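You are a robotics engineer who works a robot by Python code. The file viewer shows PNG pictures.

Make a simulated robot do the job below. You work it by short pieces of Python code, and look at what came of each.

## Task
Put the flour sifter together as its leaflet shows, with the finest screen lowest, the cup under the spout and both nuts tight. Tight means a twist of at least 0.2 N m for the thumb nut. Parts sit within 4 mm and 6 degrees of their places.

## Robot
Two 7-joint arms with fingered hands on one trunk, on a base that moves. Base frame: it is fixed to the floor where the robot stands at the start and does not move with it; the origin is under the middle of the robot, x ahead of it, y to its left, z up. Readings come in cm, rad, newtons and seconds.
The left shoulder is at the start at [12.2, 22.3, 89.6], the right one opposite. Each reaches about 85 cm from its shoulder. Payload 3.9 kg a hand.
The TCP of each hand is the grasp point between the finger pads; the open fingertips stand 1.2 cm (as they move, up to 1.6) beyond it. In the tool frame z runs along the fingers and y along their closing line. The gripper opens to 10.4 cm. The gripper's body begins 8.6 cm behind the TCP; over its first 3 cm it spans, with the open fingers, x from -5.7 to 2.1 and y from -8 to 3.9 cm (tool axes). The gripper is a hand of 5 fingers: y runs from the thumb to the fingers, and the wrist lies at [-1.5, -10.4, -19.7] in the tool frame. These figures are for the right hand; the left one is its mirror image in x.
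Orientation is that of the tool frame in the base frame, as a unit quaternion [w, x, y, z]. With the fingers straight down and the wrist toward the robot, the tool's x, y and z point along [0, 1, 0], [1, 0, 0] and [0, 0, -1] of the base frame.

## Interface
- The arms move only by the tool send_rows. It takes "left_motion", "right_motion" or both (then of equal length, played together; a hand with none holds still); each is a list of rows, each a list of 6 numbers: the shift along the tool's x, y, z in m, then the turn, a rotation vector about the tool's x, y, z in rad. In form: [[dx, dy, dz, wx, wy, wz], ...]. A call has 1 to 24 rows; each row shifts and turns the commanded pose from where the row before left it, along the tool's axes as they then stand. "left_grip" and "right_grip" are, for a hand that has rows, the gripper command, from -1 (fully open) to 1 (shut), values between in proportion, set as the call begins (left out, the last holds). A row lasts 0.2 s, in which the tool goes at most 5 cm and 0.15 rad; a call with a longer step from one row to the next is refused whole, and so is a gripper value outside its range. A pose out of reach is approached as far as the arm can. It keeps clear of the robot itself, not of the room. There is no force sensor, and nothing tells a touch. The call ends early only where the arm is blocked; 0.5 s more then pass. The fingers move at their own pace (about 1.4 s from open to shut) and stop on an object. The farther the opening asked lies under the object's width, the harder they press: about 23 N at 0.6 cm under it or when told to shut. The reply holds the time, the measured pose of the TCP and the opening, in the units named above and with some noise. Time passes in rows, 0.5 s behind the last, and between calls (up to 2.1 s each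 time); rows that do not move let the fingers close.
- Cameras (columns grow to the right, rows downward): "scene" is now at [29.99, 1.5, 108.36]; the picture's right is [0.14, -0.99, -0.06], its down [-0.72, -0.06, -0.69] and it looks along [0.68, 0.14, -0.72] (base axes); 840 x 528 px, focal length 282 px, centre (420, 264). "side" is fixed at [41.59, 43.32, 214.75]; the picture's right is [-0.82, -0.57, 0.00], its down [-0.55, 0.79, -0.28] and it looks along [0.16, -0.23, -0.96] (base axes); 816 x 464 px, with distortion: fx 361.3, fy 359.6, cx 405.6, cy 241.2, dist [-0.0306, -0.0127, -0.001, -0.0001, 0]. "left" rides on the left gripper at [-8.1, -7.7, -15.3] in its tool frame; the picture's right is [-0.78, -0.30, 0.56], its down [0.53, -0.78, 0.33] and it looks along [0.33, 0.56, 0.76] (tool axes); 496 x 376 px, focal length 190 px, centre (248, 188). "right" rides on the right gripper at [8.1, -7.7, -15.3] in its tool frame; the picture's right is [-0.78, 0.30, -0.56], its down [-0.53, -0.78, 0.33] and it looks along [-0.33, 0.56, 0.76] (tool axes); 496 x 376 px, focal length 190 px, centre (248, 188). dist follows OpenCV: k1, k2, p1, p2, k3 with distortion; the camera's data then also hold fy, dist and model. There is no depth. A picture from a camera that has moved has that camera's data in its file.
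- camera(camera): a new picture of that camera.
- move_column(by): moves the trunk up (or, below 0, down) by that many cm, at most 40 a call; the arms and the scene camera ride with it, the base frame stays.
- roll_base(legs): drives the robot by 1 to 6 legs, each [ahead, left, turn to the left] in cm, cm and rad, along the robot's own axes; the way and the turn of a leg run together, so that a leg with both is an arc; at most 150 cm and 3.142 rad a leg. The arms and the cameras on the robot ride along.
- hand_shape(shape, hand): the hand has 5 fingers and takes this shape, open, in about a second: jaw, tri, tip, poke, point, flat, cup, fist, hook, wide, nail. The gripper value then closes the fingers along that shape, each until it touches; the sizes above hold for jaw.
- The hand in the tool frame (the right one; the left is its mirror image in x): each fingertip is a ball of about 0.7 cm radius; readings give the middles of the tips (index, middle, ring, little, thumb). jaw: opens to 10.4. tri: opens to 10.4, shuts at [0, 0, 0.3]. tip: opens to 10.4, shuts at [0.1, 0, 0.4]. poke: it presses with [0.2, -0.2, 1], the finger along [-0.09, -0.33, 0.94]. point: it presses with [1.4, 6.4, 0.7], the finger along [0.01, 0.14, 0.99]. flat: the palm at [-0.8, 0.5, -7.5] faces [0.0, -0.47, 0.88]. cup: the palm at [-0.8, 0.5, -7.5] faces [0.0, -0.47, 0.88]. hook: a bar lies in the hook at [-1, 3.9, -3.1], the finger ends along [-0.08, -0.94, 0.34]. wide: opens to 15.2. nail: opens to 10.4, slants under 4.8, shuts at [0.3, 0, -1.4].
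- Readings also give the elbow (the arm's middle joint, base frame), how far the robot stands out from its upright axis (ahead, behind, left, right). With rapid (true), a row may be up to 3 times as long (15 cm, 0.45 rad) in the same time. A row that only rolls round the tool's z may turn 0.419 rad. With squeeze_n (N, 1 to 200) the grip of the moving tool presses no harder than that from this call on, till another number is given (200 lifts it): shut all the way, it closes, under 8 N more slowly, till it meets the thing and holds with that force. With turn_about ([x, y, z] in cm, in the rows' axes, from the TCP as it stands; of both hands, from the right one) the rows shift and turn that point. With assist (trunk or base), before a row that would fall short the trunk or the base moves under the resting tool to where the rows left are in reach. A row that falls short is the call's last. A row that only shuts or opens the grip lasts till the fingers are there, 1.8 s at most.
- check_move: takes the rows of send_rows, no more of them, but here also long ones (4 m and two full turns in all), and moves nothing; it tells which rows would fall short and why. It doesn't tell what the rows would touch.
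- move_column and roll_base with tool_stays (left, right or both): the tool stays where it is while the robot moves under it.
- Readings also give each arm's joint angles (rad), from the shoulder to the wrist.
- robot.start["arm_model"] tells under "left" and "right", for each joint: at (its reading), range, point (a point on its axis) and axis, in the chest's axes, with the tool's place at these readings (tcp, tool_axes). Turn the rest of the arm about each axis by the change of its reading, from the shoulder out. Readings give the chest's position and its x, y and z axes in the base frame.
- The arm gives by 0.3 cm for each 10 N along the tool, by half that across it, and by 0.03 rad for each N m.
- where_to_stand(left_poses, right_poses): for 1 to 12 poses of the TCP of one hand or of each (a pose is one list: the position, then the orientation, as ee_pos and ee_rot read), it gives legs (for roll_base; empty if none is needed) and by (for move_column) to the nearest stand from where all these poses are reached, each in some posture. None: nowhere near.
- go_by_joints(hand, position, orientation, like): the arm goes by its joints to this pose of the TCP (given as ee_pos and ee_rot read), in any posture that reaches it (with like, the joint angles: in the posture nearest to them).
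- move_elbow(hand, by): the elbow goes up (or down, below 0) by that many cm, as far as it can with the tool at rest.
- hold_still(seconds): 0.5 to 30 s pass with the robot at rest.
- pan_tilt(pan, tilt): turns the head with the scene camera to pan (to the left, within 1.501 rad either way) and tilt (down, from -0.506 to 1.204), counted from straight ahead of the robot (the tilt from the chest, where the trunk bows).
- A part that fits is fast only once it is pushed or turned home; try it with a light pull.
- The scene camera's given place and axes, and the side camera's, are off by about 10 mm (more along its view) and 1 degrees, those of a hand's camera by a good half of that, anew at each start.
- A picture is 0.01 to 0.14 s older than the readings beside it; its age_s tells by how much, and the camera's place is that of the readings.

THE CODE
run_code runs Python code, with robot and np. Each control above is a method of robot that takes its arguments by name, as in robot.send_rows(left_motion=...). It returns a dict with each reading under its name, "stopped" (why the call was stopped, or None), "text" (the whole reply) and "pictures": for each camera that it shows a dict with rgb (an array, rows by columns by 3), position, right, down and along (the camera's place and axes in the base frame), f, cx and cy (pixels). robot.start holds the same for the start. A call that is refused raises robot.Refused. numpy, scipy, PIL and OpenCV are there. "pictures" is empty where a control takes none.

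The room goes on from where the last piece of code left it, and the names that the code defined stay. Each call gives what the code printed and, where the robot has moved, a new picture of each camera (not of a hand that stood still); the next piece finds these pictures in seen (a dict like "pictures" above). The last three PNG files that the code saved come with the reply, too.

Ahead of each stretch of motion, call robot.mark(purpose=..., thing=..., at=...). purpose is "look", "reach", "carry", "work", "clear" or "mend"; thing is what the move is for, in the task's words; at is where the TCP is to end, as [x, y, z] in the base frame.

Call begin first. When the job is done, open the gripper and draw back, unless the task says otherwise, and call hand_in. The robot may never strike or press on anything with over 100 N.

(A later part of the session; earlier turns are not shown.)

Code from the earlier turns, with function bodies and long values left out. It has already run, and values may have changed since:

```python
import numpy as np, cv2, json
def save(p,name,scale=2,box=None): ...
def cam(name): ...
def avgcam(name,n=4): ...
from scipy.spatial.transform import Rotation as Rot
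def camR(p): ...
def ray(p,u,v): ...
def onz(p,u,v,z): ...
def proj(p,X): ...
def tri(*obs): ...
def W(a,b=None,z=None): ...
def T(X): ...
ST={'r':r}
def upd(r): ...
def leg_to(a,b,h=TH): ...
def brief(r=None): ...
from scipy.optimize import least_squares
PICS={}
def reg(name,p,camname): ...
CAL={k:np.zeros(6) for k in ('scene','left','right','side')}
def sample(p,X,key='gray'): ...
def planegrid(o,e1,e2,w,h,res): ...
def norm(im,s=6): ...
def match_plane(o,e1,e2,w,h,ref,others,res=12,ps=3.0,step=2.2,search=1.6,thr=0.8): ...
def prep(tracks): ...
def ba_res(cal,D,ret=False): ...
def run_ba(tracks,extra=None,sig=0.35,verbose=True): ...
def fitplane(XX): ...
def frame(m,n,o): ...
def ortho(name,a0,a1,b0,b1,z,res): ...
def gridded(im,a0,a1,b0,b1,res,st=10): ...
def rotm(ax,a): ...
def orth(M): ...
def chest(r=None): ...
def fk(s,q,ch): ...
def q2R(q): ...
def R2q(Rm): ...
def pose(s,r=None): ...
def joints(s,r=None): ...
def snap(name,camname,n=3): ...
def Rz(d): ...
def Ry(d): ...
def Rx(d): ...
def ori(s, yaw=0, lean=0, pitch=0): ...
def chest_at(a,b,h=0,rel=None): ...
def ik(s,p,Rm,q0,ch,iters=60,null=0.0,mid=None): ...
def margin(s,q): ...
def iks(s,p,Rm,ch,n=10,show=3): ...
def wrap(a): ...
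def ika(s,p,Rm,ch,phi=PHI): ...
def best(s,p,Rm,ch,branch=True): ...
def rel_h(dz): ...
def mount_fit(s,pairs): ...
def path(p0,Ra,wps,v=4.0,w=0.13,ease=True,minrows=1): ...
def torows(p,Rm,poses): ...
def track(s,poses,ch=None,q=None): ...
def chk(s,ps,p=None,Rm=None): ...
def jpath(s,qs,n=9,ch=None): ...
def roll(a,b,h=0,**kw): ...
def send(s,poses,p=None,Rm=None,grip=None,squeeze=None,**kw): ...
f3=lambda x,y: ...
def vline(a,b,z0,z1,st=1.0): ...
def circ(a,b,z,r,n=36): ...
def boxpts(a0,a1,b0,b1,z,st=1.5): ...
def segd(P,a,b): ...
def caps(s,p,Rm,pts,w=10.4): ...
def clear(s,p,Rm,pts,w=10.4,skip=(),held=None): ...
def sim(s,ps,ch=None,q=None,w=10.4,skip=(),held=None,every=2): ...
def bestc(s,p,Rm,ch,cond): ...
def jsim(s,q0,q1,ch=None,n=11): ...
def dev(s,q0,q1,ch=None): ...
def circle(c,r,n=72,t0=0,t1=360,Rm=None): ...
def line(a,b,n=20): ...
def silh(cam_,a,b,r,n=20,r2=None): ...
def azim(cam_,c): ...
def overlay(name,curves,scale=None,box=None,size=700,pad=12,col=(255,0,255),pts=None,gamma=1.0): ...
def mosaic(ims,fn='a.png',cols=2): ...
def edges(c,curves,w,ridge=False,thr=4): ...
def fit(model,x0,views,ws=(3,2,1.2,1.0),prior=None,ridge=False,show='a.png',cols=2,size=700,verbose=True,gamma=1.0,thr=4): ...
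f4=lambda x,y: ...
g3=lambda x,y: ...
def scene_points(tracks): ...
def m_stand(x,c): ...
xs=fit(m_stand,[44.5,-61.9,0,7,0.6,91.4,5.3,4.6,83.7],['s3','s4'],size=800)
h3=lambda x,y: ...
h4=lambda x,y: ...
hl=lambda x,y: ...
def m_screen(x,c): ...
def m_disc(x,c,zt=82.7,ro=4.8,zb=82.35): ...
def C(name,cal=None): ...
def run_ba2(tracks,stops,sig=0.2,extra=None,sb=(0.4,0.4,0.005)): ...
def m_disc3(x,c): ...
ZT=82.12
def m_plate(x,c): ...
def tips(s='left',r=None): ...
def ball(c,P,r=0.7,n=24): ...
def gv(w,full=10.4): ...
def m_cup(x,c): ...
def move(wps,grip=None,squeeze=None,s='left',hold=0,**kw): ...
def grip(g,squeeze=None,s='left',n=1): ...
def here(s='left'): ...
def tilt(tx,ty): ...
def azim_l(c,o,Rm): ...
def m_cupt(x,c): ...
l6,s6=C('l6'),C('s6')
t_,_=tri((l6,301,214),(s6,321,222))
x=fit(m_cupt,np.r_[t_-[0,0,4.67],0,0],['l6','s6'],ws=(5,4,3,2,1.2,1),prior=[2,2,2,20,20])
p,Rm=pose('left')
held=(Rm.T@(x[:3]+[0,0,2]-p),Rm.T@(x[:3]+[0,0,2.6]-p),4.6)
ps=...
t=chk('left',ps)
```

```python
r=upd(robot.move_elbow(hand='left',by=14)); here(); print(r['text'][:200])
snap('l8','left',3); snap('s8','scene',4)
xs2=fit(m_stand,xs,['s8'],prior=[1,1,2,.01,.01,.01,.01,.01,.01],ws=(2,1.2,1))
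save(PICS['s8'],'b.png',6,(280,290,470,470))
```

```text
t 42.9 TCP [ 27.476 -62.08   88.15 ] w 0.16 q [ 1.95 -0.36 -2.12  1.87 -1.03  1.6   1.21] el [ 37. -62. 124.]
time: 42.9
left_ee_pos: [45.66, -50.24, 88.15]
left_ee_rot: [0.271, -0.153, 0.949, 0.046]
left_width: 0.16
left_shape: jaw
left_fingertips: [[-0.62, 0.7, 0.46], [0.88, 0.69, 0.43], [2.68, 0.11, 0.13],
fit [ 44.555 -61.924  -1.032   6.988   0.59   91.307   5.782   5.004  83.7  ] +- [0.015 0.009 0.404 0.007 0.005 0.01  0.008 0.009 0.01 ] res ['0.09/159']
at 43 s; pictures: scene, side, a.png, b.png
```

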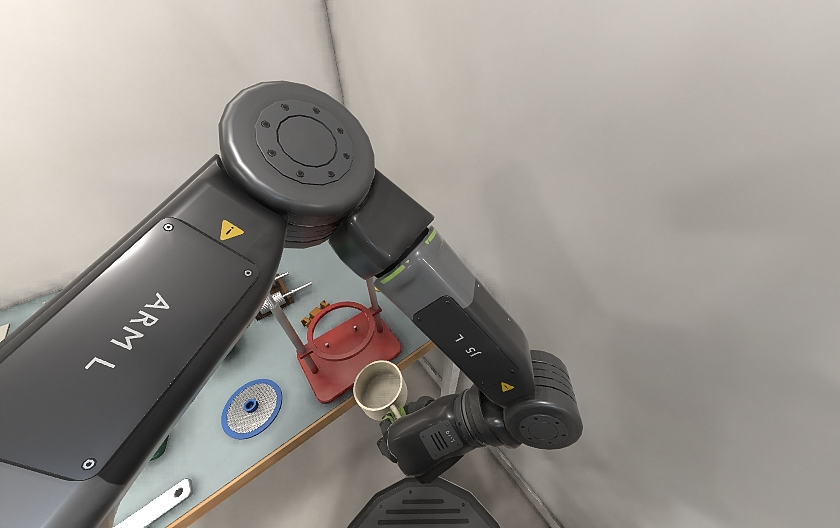

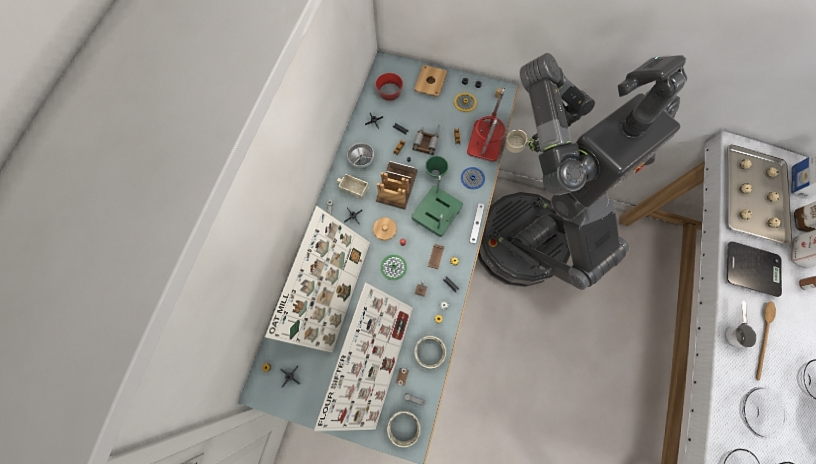

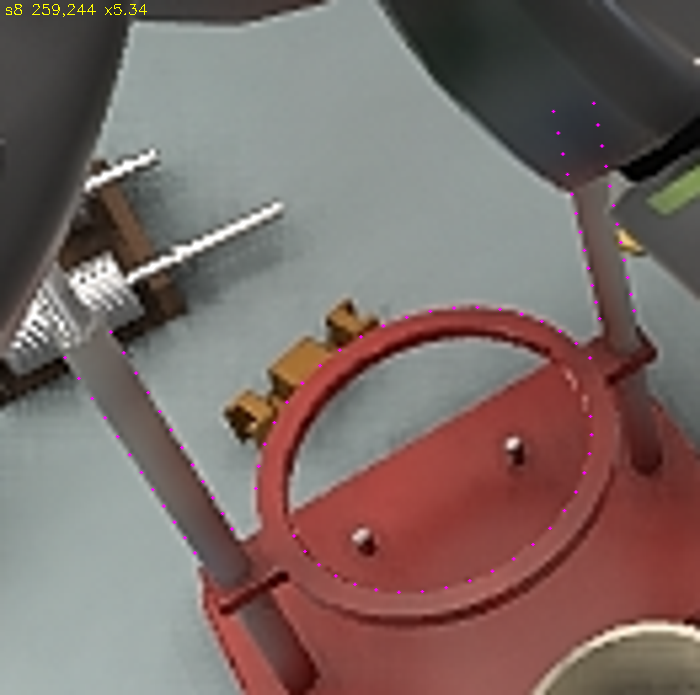

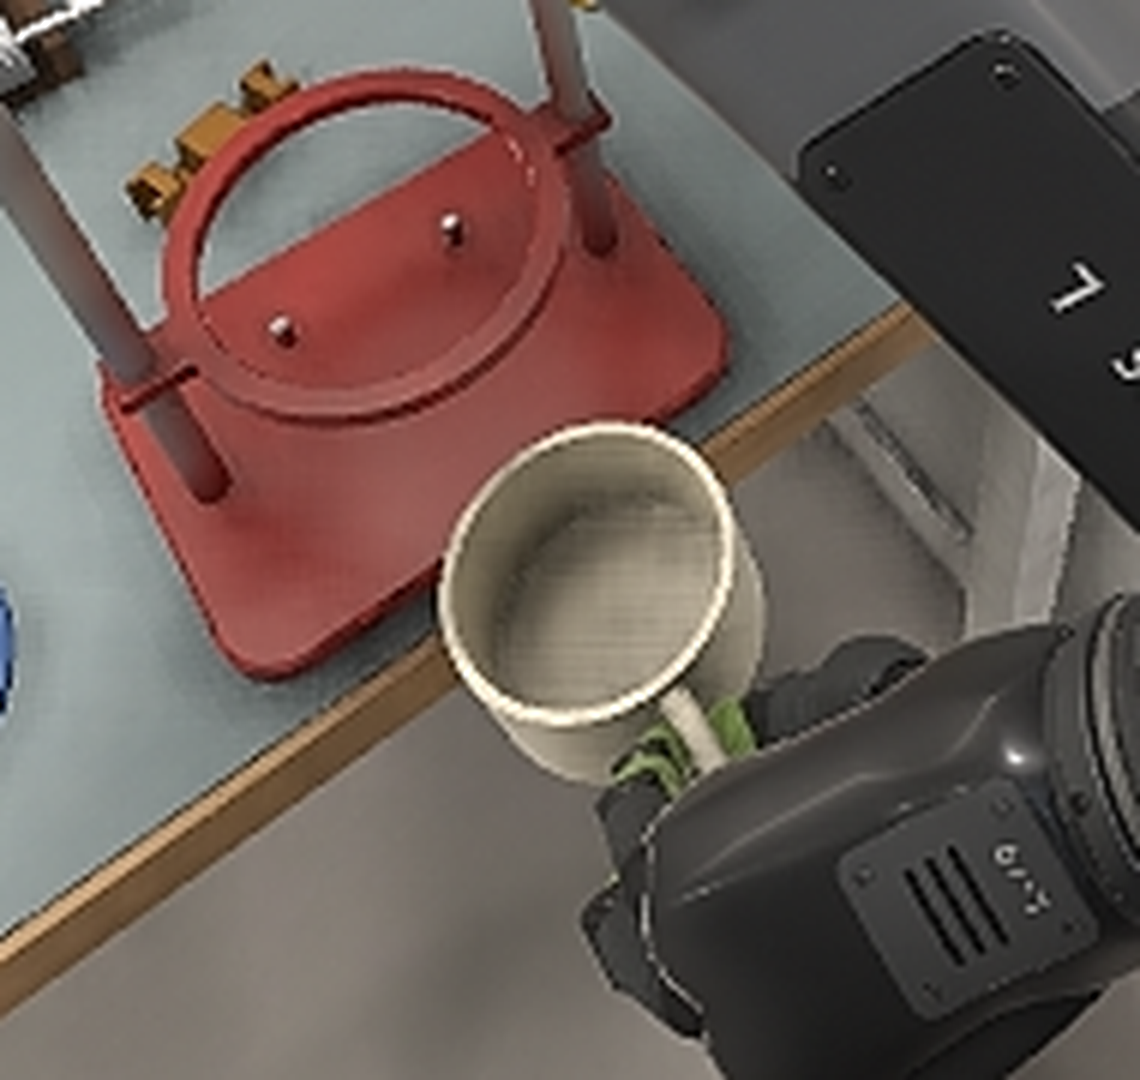

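```python
snap('sd8','side',4)
p6,R6=p,Rm
inh=(R6.T@(x[:3]-p6),R6.T@tilt(*x[3:5]))
p,Rm=pose('left'); o=p+Rm@inh[0]; zc=Rm@inh[1][:,2]; x0=np.r_[o,np.degrees([-zc[1],zc[0]])]; print(x0)
def m_cupt2(x,c):
    o=x[:3]; Rm=tilt(*x[3:5]); H=4.67; top=o+Rm[:,2]*H; az=azim_l(c,o,Rm)
    return [circle(top,3.985,50,az+70,az+290,Rm),circle(top,3.72,40,az-70,az+70,Rm),circle(o,3.985,14,az-65,az-30,Rm),circle(o,3.985,14,az+30,az+65,Rm)]
x8=fit(m_cupt2,x0,['s8'],ws=(4,3,2,1.2,1),prior=[.5,.5,.5,10,10])
save(PICS['l8'],'b.png',2)
```

```text
[ 32.974 -62.292  84.541  -5.531   3.534]
fit [ 32.805 -62.585  84.519  -5.223   2.317] +- [0.027 0.016 0.061 0.245 0.208] res ['0.12/118']
at 43 s; pictures: a.png, b.png
```

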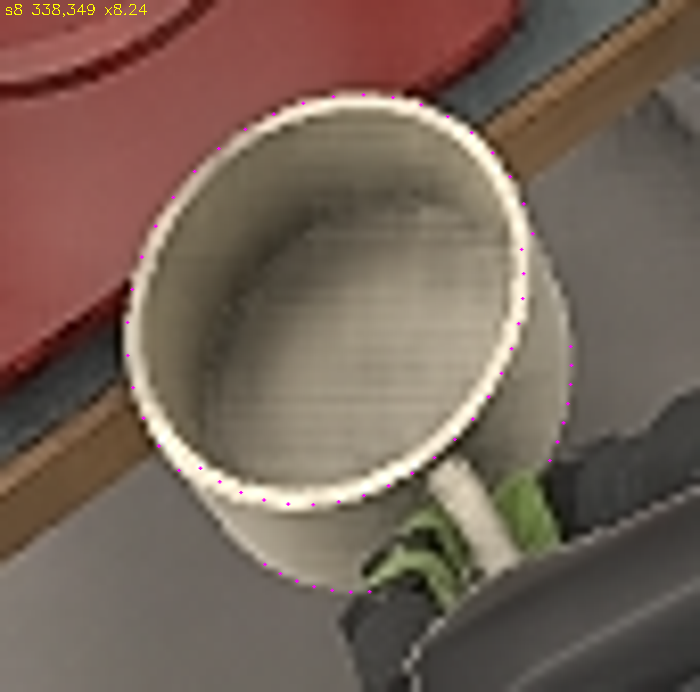

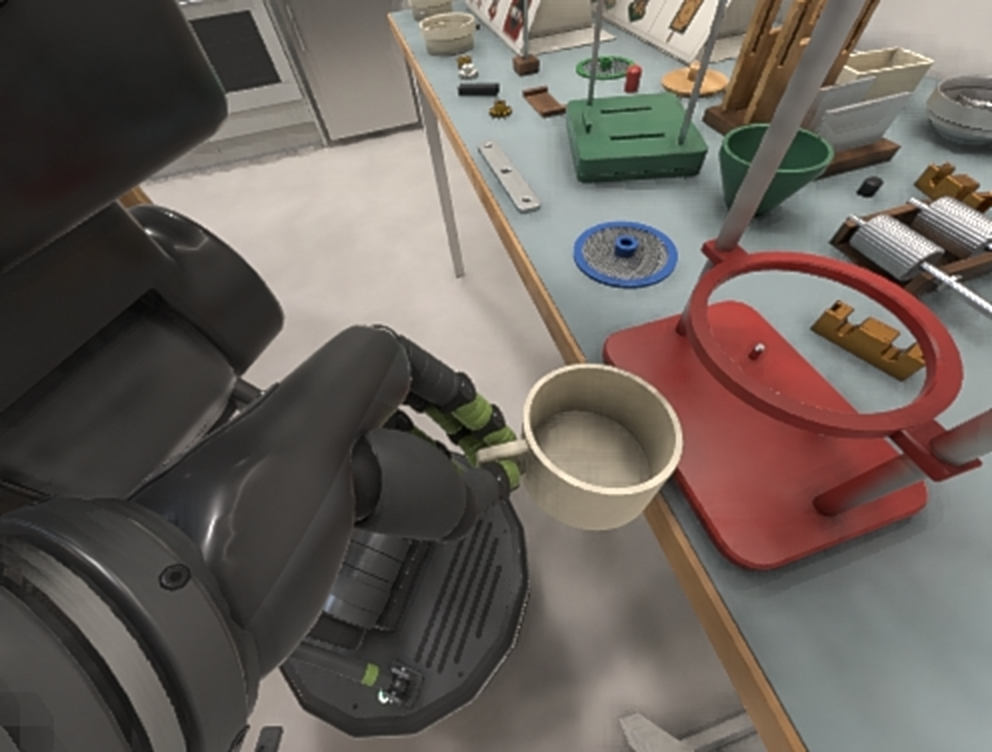

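```python
def m_cuph(x,c):
    o=x[:3]; Rm=tilt(*x[3:5]); out=m_cupt2(x,c); u=Rm@Rz(x[5])@[-1,0,0]; v=np.cross(Rm[:,2],u); h=o+Rm[:,2]*3.99
    return out+[line(h+4.3*u+0.375*v,h+5.8*u+0.375*v,12),line(h+4.3*u-0.375*v,h+5.8*u-0.375*v,12)]
x8=fit(m_cuph,np.r_[x8,0],['s8','l8'],ws=(3,2,1.2,1),prior=[.5,.5,.5,10,10,10])
Rc=tilt(*x8[3:5])@Rz(x8[5]); p,Rm=pose('left')
def for_part(o_t,R_t,o=x8[:3],Rc=Rc,p=p,Rm=Rm):
    D=R_t@Rc.T; return np.array(o_t)+D@(p-o),D@Rm
A=for_part([34,-61.95,83.8],np.eye(3)); B=for_part([44.45,-61.95,83.65],np.eye(3)); Cc=for_part([44.55,-61.95,83.3],np.eye(3))
print(A,B)
ps=path(p,Rm,[A,B,Cc],v=2); sim('left',ps,w=1)
```

```text
fit [ 32.783 -62.575  84.488  -4.818   3.006  -1.036] +- [0.012 0.012 0.015 0.168 0.148 0.148] res ['0.15/141', '0.26/106']
(array([ 28.505, -61.852,  87.208]), array([[-0.821, -0.02 ,  0.571],
       [ 0.034,  0.996,  0.084],
       [-0.57 ,  0.088, -0.817]])) (array([ 38.955, -61.852,  87.058]), array([[-0.821, -0.02 ,  0.571],
       [ 0.034,  0.996,  0.084],
       [-0.57 ,  0.088, -0.817]]))
0 [ 28. -62.  87.] [ 1.81 -0.32 -2.1   1.81 -1.1   1.75  1.25]  el [ 38. -61. 120.] 8.2 upper-rodL
2 [ 31. -62.  87.] [ 1.79 -0.26 -2.14  1.79 -1.15  1.8   1.18]  el [ 40. -60. 119.] 6.8 index-sring
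4 [ 36. -62.  87.] [ 1.82 -0.18 -2.19  1.79 -1.2   1.78  1.08]  el [ 42. -59. 120.] 3.2 index-sring
6 [ 39. -62.  87.] [ 1.83 -0.13 -2.22  1.77 -1.24  1.78  1.01]  el [ 43. -57. 121.] 0.8 index-sring
7 [ 39. -62.  87.] [ 1.82 -0.12 -2.23  1.77 -1.25  1.78  1.  ]  el [ 43. -57. 120.] 0.8 index-sring
at 43 s; pictures: a.png
```

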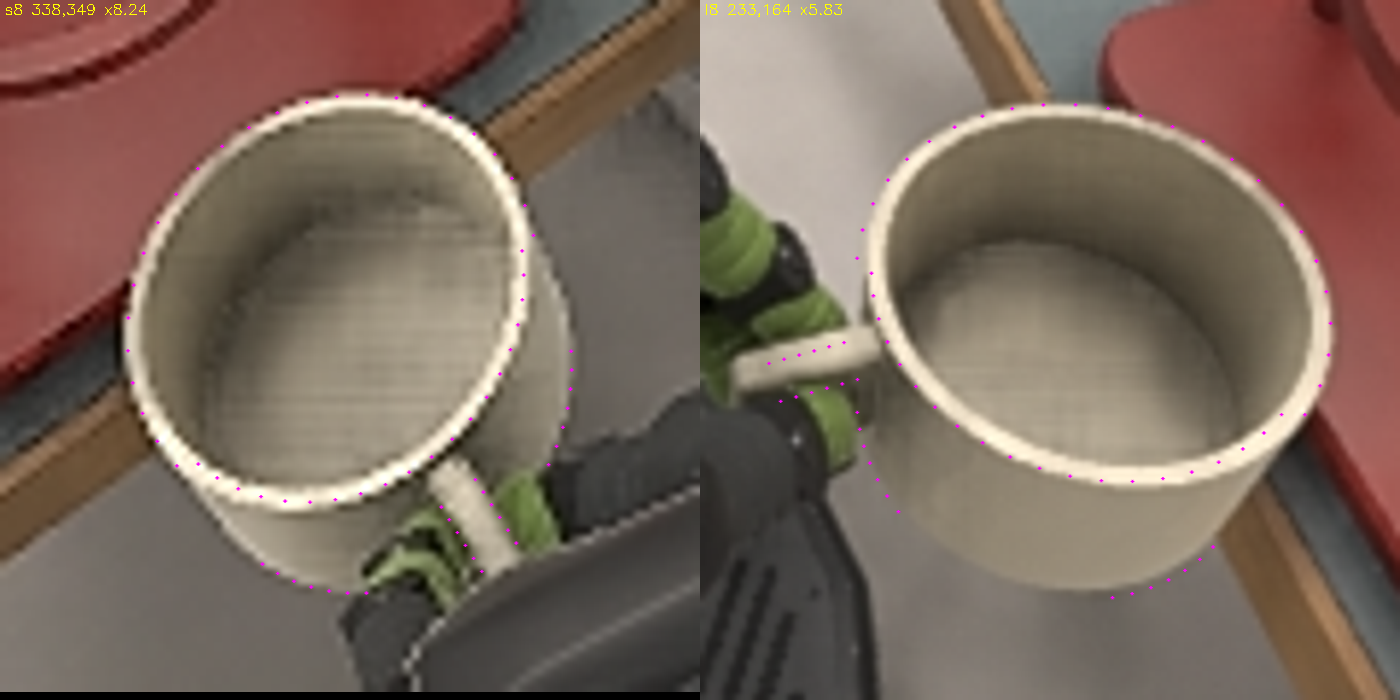

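```python
SA,SB=44.555,-61.945
def stand_curves(c):
    out=[]; o=np.array([SA,SB,0]); az=azim(c,o)
    for sg in (1,-1): out+=silh(c,o+[0,7*sg,92.5],o+[0,7*sg,103.5],0.59,24)+silh(c,o+[0,7*sg,84],o+[0,7*sg,87],0.59,8)
    return out+[circle(o+[0,0,91.31],5.78,40,az+100,az+260),circle(o+[0,0,91.31],5.0,40,az-80,az+80)]
def disc_curves(c,a,b): return m_disc3([a,b,ZT,0.364,4.847],c)
def fitcam(name,curvefn,ws=(4,2.5,1.5,1),prior=(.15,.15,.15,.004,.004,.004),show=None,mask=None):
    k=PICS[name]['cam']; x0=CAL[k].copy(); x=x0.copy(); pr=np.array(prior)
    for w in ws:
        c=C(name,{k:x}); cv_=curvefn(c); cv_=[q for q in cv_ if ((q-c['position'])@c['along']).min()>2]; E=edges(c,cv_,w); P=np.vstack(cv_)
        raw=lambda x:((proj(C(name,{k:x}),P)-E[0])*E[1]).sum(1)[E[2]]
        def fun(x): e=raw(x)/(0.25*w+0.05); return np.r_[np.sign(e)*np.sqrt(np.log1p(e*e)),(x-x0)/pr]
        x=least_squares(fun,x,x_scale=pr).x
    print(name,'dcam',(x-x0)[:3],np.degrees(x-x0)[3:],'res %.2f'%np.median(abs(raw(x))),E[2].sum())
    c=C(name,{k:x})
    if show: mosaic([overlay(c,cv_,box=(0,0,)+c['rgb'].shape[1::-1],scale=3)],show)
    return c
c8=fitcam('l8',lambda c:stand_curves(c)+disc_curves(c,45.883,-43.673),show='b.png',prior=(.3,.3,.3,.01,.01,.01))
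x8b=fit(m_cuph,x8,[c8],ws=(4,3,2,1.2,1),prior=[.5,.5,.5,10,10,10])
```

```text
l8 dcam [-0.009  0.107 -0.08 ] [0.011 0.038 0.203] res 0.14 214
fit [ 32.792 -62.523  84.294  -2.725   3.697  -4.64 ] +- [0.014 0.012 0.021 0.155 0.185 0.143] res ['0.20/127']
at 43 s; pictures: b.png, a.png
```

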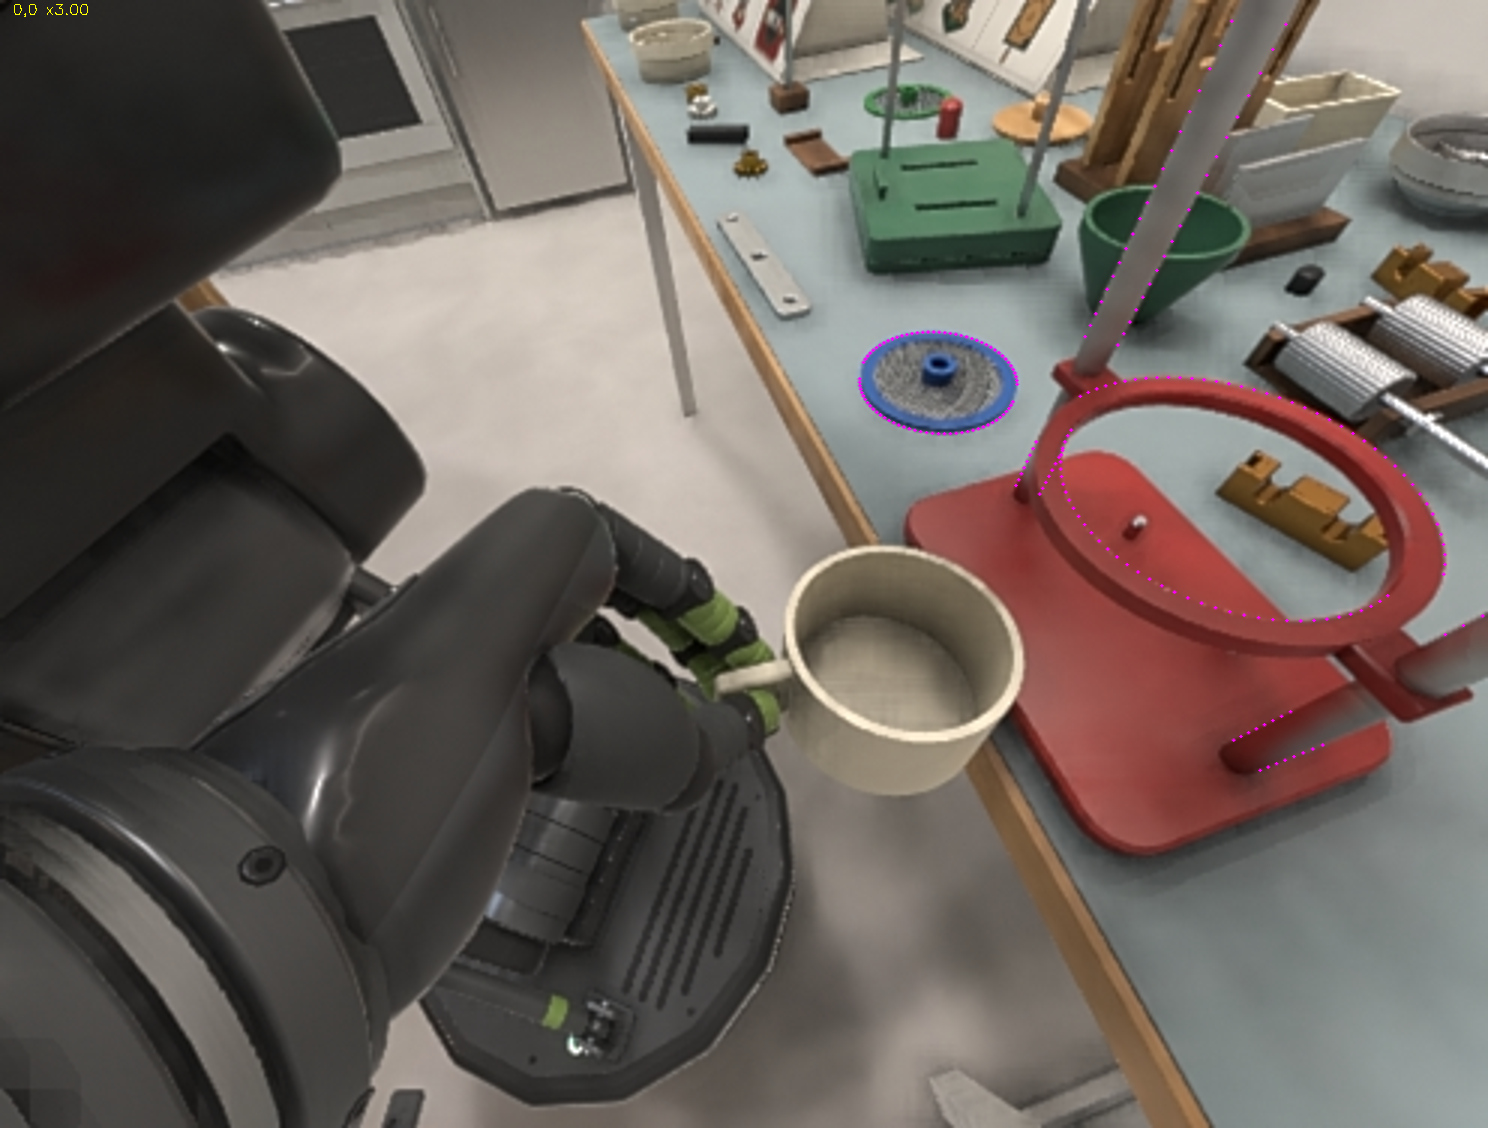

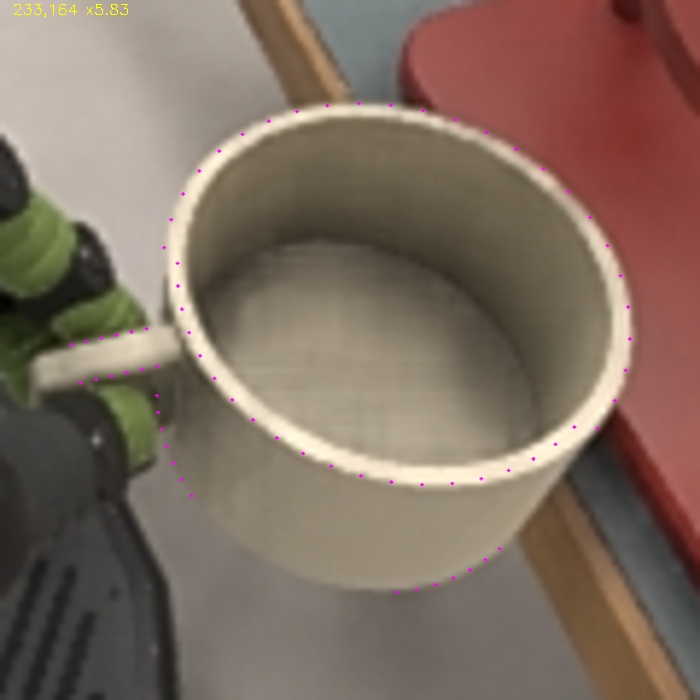

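```python
def m_cupr(x,c):
    o=x[:3]; Rm=tilt(*x[3:5]); u=Rm@Rz(x[5])@[-1,0,0]; h=o+Rm[:,2]*3.99
    return [circle(o+Rm[:,2]*4.67,3.86,90,0,360,Rm),line(h+4.3*u,h+5.8*u,16)]
x8=fit(m_cupr,x8b,['s8',c8],ws=(3,2,1.2,1),prior=[.5,.5,.5,10,10,10],ridge=1,thr=1)
```

```text
fit [ 32.674 -62.579  84.279  -4.513   7.322  -4.718] +- [0.015 0.015 0.017 0.172 0.161 0.159] res ['0.11/105', '0.12/106']
at 43 s; pictures: a.png
```

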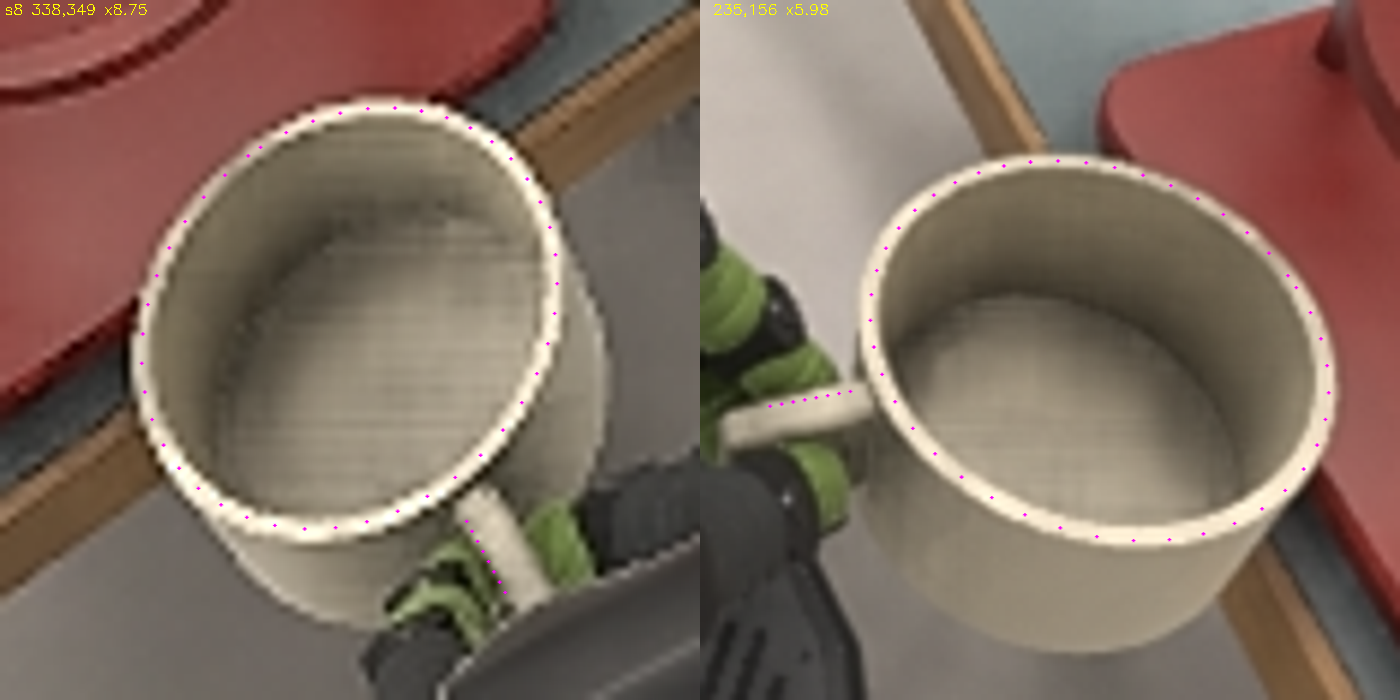

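```python
Rc=tilt(*x8[3:5])@Rz(-1.5); p,Rm=pose('left')
fp=lambda o_t:for_part(o_t,np.eye(3),x8[:3],Rc,p,Rm)
A=fp([34,SB,83.9]); B=fp([40,SB,83.7]); Cc=fp([44.3,SB,83.6]); print(A[0],B[0],Cc[0])
move([A,B],v=2); here()
if T(ST['r']['left_elbow'])[2]>119:
    move([Cc],v=1.6); here()
snap('l9','left',3); snap('s9','scene',3)
```

```text
[ 28.346 -61.873  87.105] [ 34.346 -61.873  86.905] [ 38.646 -61.873  86.805]
t 44.5 TCP [ 34.392 -62.009  86.92 ] w 0.14 q [ 1.72 -0.19 -2.12  1.78 -1.25  1.9   1.23] el [ 42. -59. 117.]
at 45 s; pictures: scene, left, side
```

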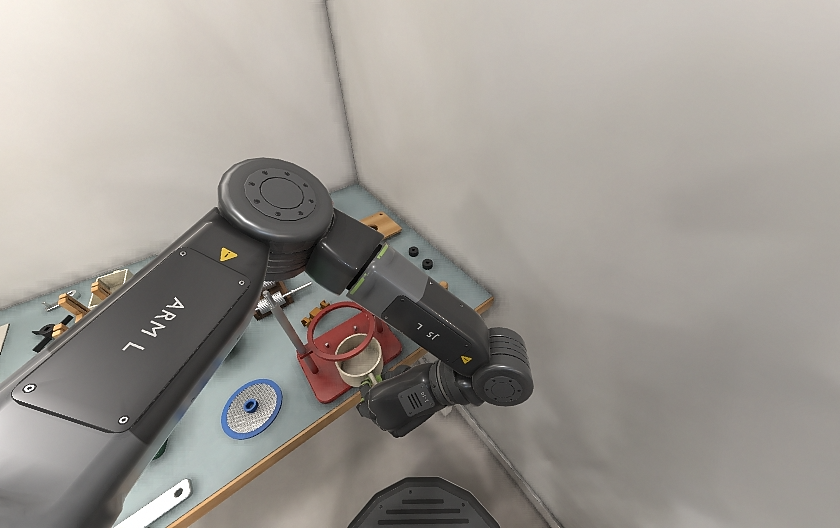

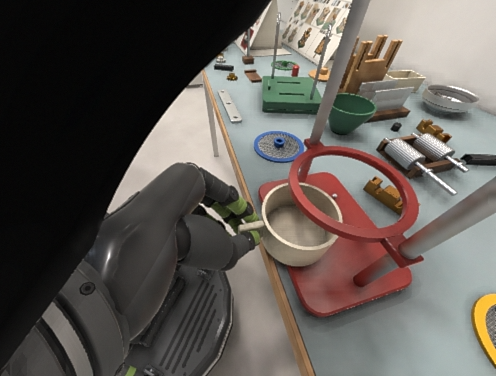

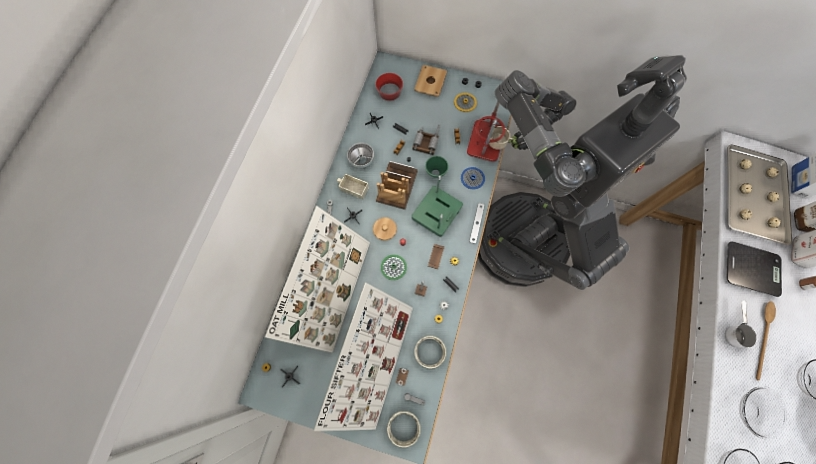

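```python
Q,el,mg=ika('left',*Cc,chest(),np.radians(np.arange(-180,180,2.))); ok=Q[:,5]>0; i=np.where(ok)[0][el[ok,2].argmin()]; print('lowest elbow',el[i],Q[i])
def m_rim(x,c): Rm=tilt(*x[3:5]); return [circle(x[:3]+Rm[:,2]*4.67,3.86,90,0,360,Rm)]
x9=fit(m_rim,[40,SB,83.7,0,0],['s9','l9'],ws=(3,2,1.2,1),prior=[.5,.5,.5,10,10],ridge=1,thr=1)
```

```text
lowest elbow [ 44.708 -56.247 115.503] [ 1.672 -0.063 -2.094  1.762 -1.384  1.982  1.131]
fit [ 39.975 -62.202  84.155   0.14   -0.671] +- [0.02  0.023 0.018 0.224 0.195] res ['0.58/88', '0.15/85']
at 45 s; pictures: a.png
```

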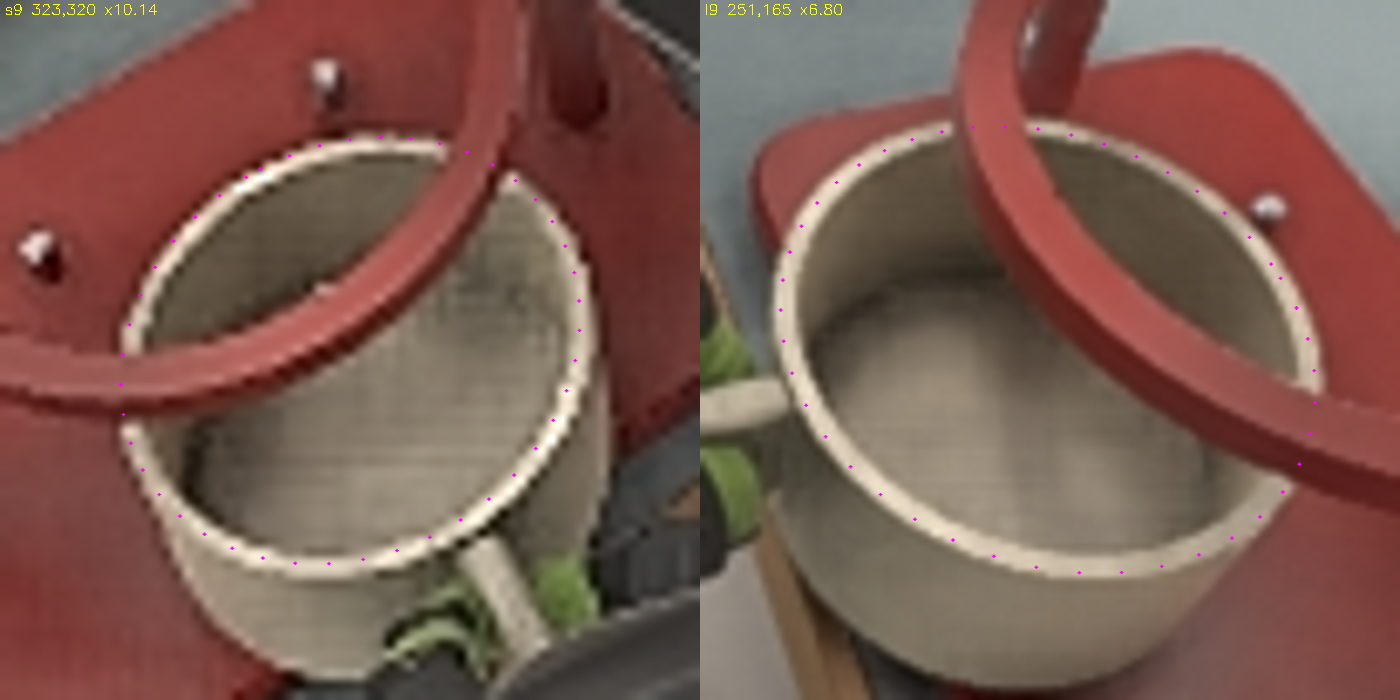

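```python
c9=fitcam('l9',lambda c:stand_curves(c)+disc_curves(c,45.883,-43.673),prior=(.15,.15,.15,.004,.004,.004))
x9=fit(m_rim,[40,-62.1,83.7,0,0],['s9',c9],ws=(2,1.2,1),prior=[.5,.5,.5,10,10],ridge=1,thr=1)
p,Rm=pose('left'); d=np.array([SA,SB,83.32])-x9[:3]; print(d)
if abs(d[2]+0.45)<0.4:
    move([(p+[d[0]-0.5,d[1],d[2]+0.25],Rm),(p+d+[-0.05,0,0],Rm)],v=1.5); here()
    snap('l10','left',3); snap('s10','scene',3)
    c10=fitcam('l10',lambda c:stand_curves(c)+disc_curves(c,45.883,-43.673))
    x10=fit(m_rim,[SA,SB,83.32,0,0],['s10',c10],ws=(2,1.2,1),prior=[.5,.5,.5,10,10],ridge=1,thr=1,show='b.png')
```

```text
l9 dcam [-0.063  0.251 -0.063] [0.034 0.003 0.019] res 0.10 240
fit [ 40.043 -62.133  83.799   1.927  -0.869] +- [0.018 0.019 0.016 0.197 0.175] res ['0.06/86', '0.16/83']
[ 4.512  0.188 -0.479]
t 46.0 TCP [ 38.889 -61.733  86.72 ] w 0.02 q [ 1.64 -0.04 -2.08  1.77 -1.41  2.    1.14] el [ 46. -56. 115.]
l10 dcam [ 0.059  0.163 -0.1  ] [ 0.07  -0.016 -0.16 ] res 0.12 240
fit [ 44.968 -61.487  83.026   4.581  -2.413] +- [0.026 0.031 0.021 0.389 0.281] res ['0.20/86', '0.42/46']
at 46 s; pictures: scene, left, side, a.png, b.png
```

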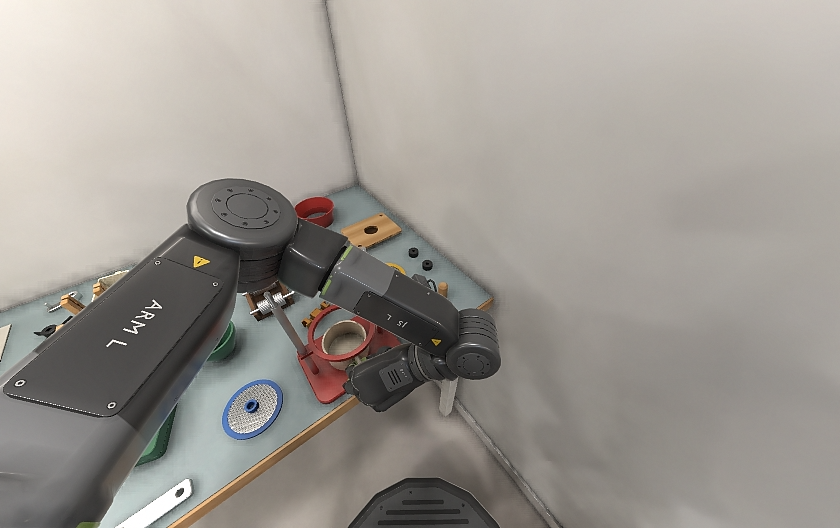

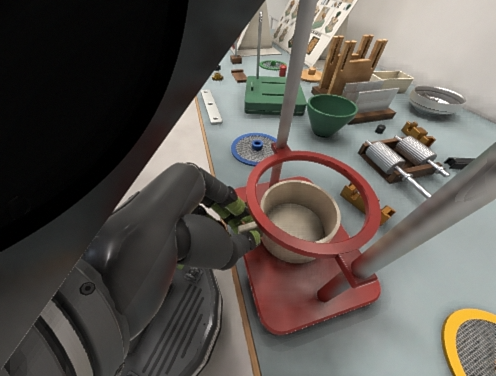

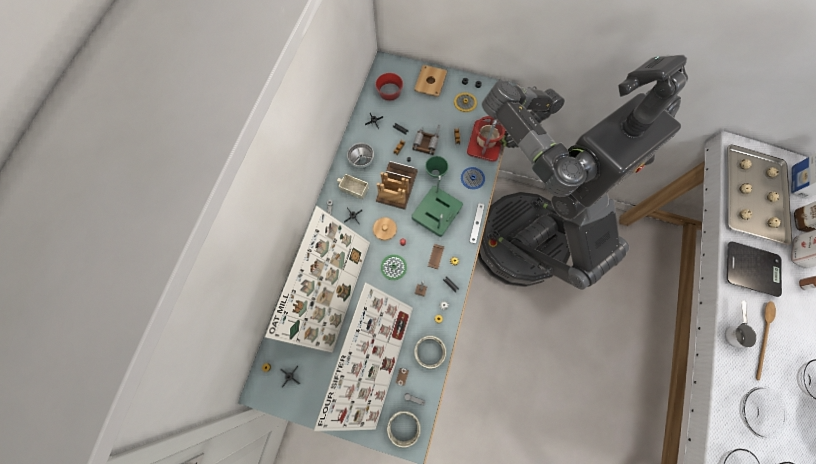

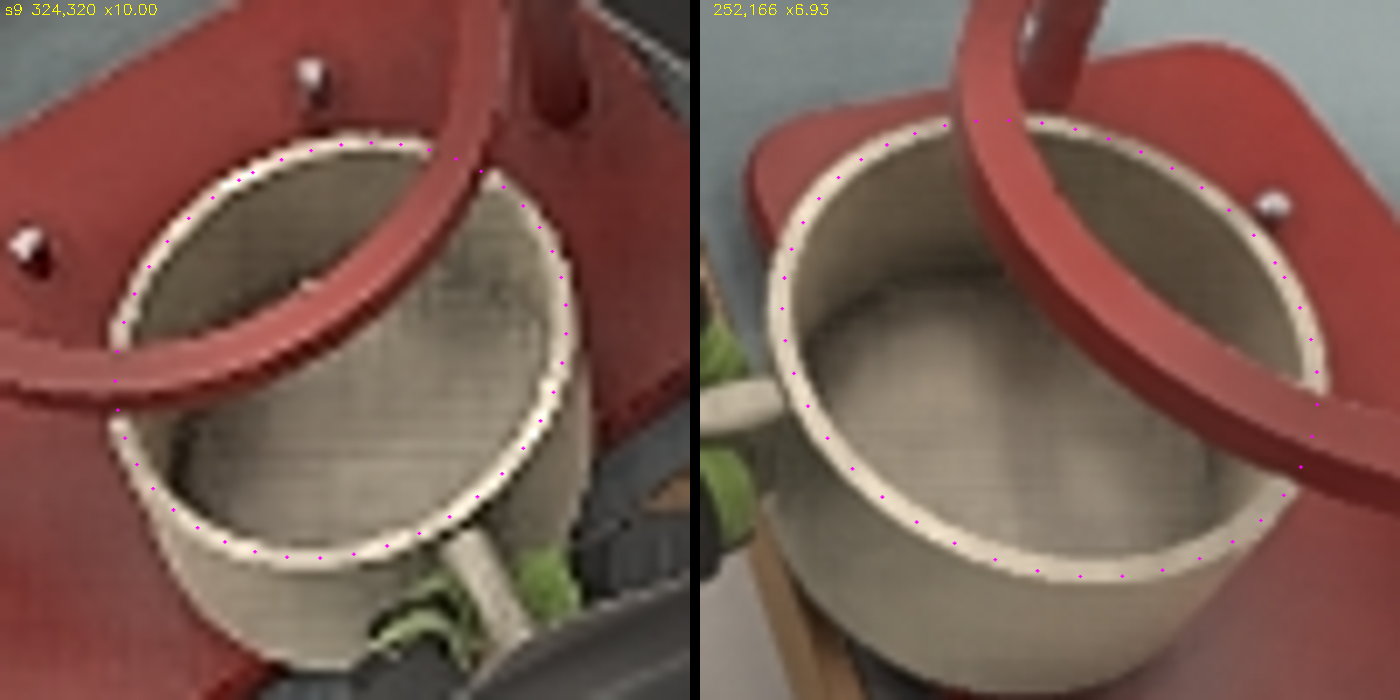

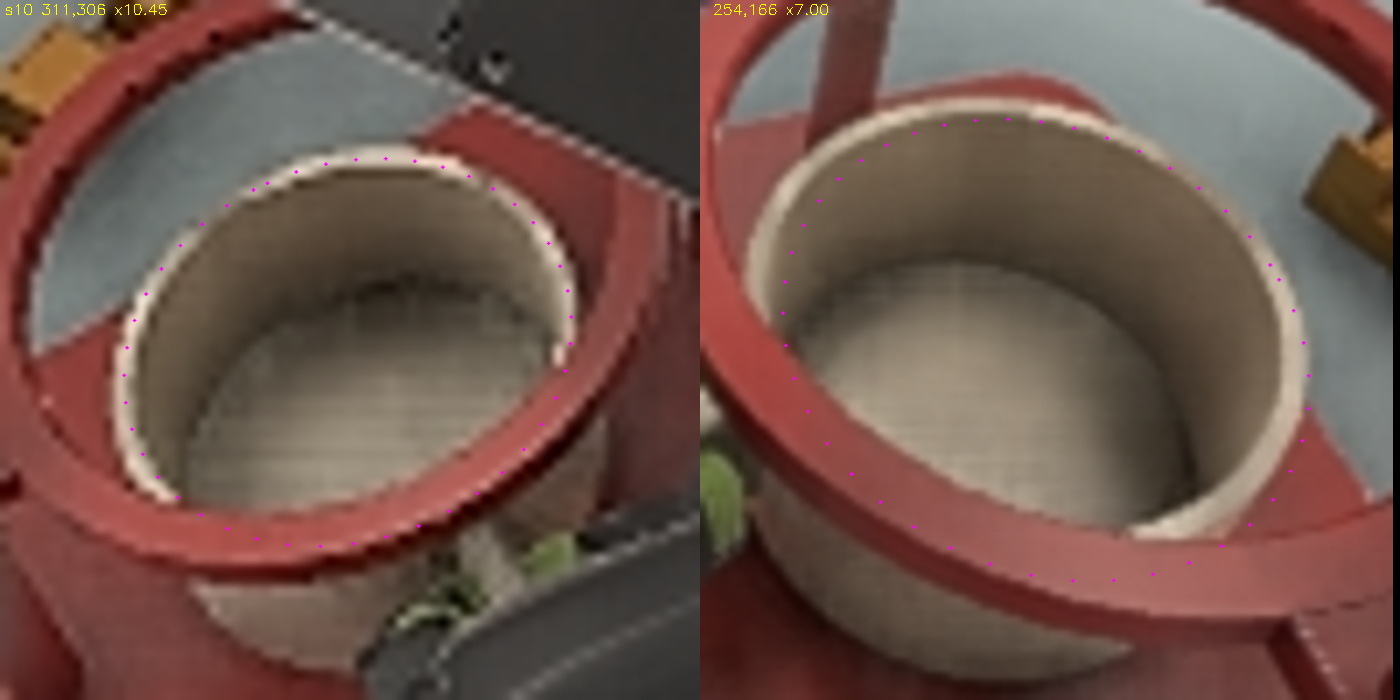

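```python
def carry_guess(c_old,c_new,o,Rm):
    D=camR(c_new)@camR(c_old).T; o2=c_new['position']+D@(o-c_old['position']); z=(D@Rm)[:,2]; return np.r_[o2,np.degrees([-z[1],z[0]])]
g=carry_guess(c9,c10,x9[:3],tilt(*x9[3:5])); print(g)
def m_rimfar(x,c):
    Rm=tilt(*x[3:5]); az=azim(c,x[:3]); out=[circle(x[:3]+Rm[:,2]*4.67,3.86,60,az+75,az+285,Rm)]
    return out
x10=fit(m_rimfar,g,['s10',c10],ws=(2,1.2,1),prior=[.5,.5,.5,3,3],ridge=1,thr=1,show='b.png')
```

```text
[ 44.534 -61.908  83.444   1.877  -1.151]
fit [ 45.037 -61.749  82.988   0.215  -3.956] +- [0.058 0.047 0.025 0.739 1.087] res ['0.11/60', '0.48/34']
at 46 s; pictures: b.png
```

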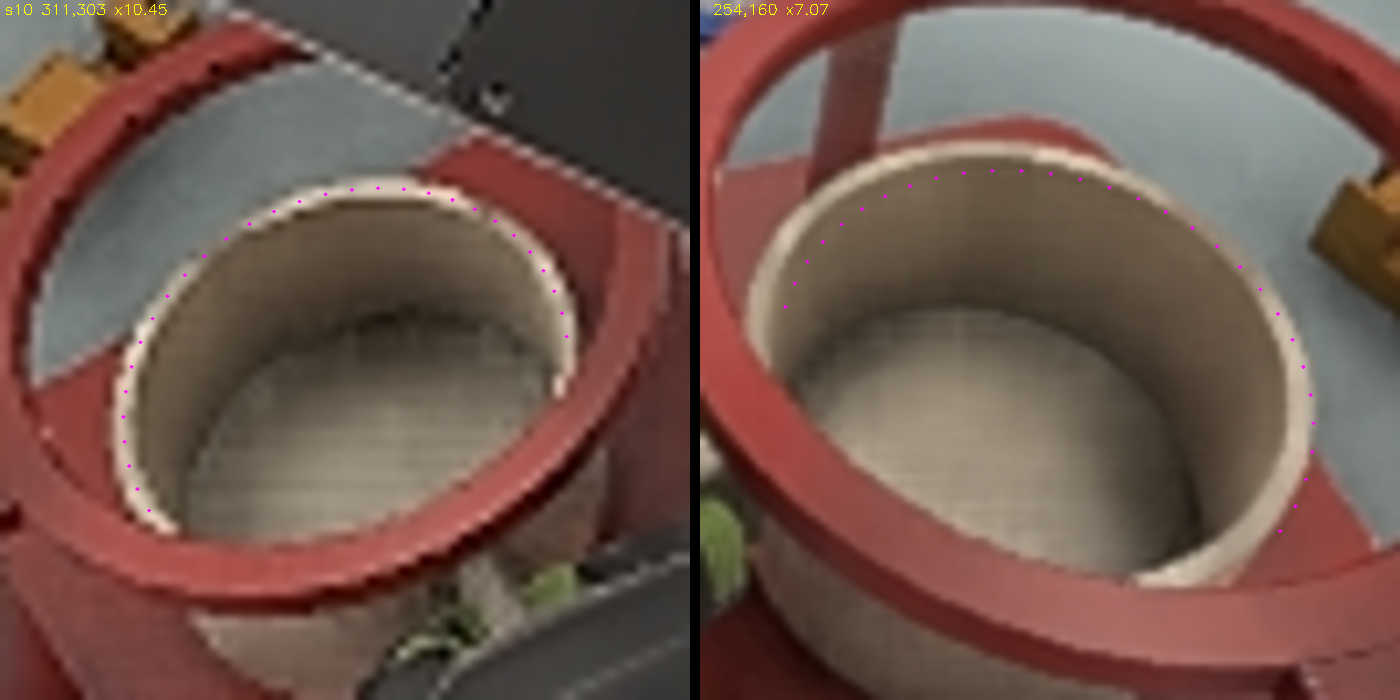

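```python
s10=C('s10')
mosaic([overlay('s10',m_rim(g,s10)+stand_curves(s10)[-2:]),overlay(c10,m_rim(g,c10)+stand_curves(c10)[-2:])])
print(fit(m_rimfar,g,['s10'],ws=(2,1.2,1),prior=[.5,.5,.01,.01,.01],ridge=1,thr=1,show=None))
print(fit(m_rimfar,g,[c10],ws=(2,1.2,1),prior=[.5,.5,.01,.01,.01],ridge=1,thr=1,show=None))
```

```text
fit [ 44.582 -61.598  83.444   1.877  -1.151] +- [0.017 0.011 0.01  0.01  0.01 ] res ['0.10/60']
[ 44.582 -61.598  83.444   1.877  -1.151]
fit [ 44.654 -61.872  83.443   1.877  -1.151] +- [0.02  0.021 0.01  0.01  0.01 ] res ['0.64/28']
[ 44.654 -61.872  83.443   1.877  -1.151]
at 46 s; pictures: a.png
```

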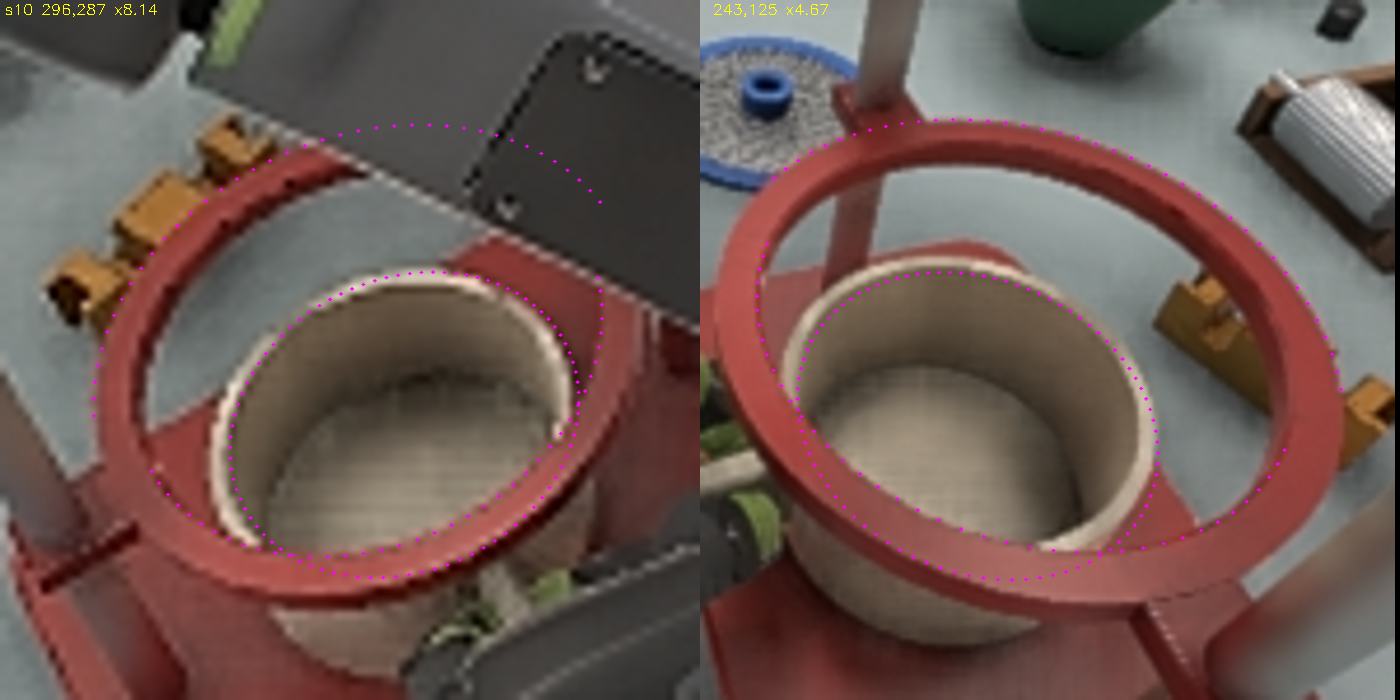

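```python
x10=fit(m_rimfar,[44.45,-61.72,83.4,0,-1],['s10',c10],ws=(1.5,1.2,1),prior=[.5,.5,.5,3,3],ridge=1,thr=1,show='b.png')
xs2=fit(m_stand,xs,['s10'],prior=[1,1,.05,.001,.001,.001,.001,.001,.001],ws=(2,1.2,1),show=None)
print([C(n)['position'] for n in ('s4','s8','s9','s10')],[C(n)['along'] for n in ('s4','s8','s9','s10')])
```

```text
fit [ 44.463 -61.651  83.579   0.833  -1.17 ] +- [0.03  0.026 0.02  0.396 0.528] res ['0.08/60', '0.08/60']
fit [ 44.584 -61.957  -0.182   6.997   0.589  91.307   5.78    4.999  83.7  ] +- [0.011 0.005 0.05  0.001 0.001 0.001 0.001 0.001 0.001] res ['0.08/124']
[array([ 14.919, -56.857, 134.357]), array([ 14.743, -57.007, 134.277]), array([ 14.793, -57.014, 134.257]), array([ 14.631, -56.939, 134.528])] [array([ 0.559, -0.423, -0.713]), array([ 0.56 , -0.422, -0.713]), array([ 0.559, -0.422, -0.713]), array([ 0.561, -0.423, -0.711])]
at 46 s; pictures: b.png
```

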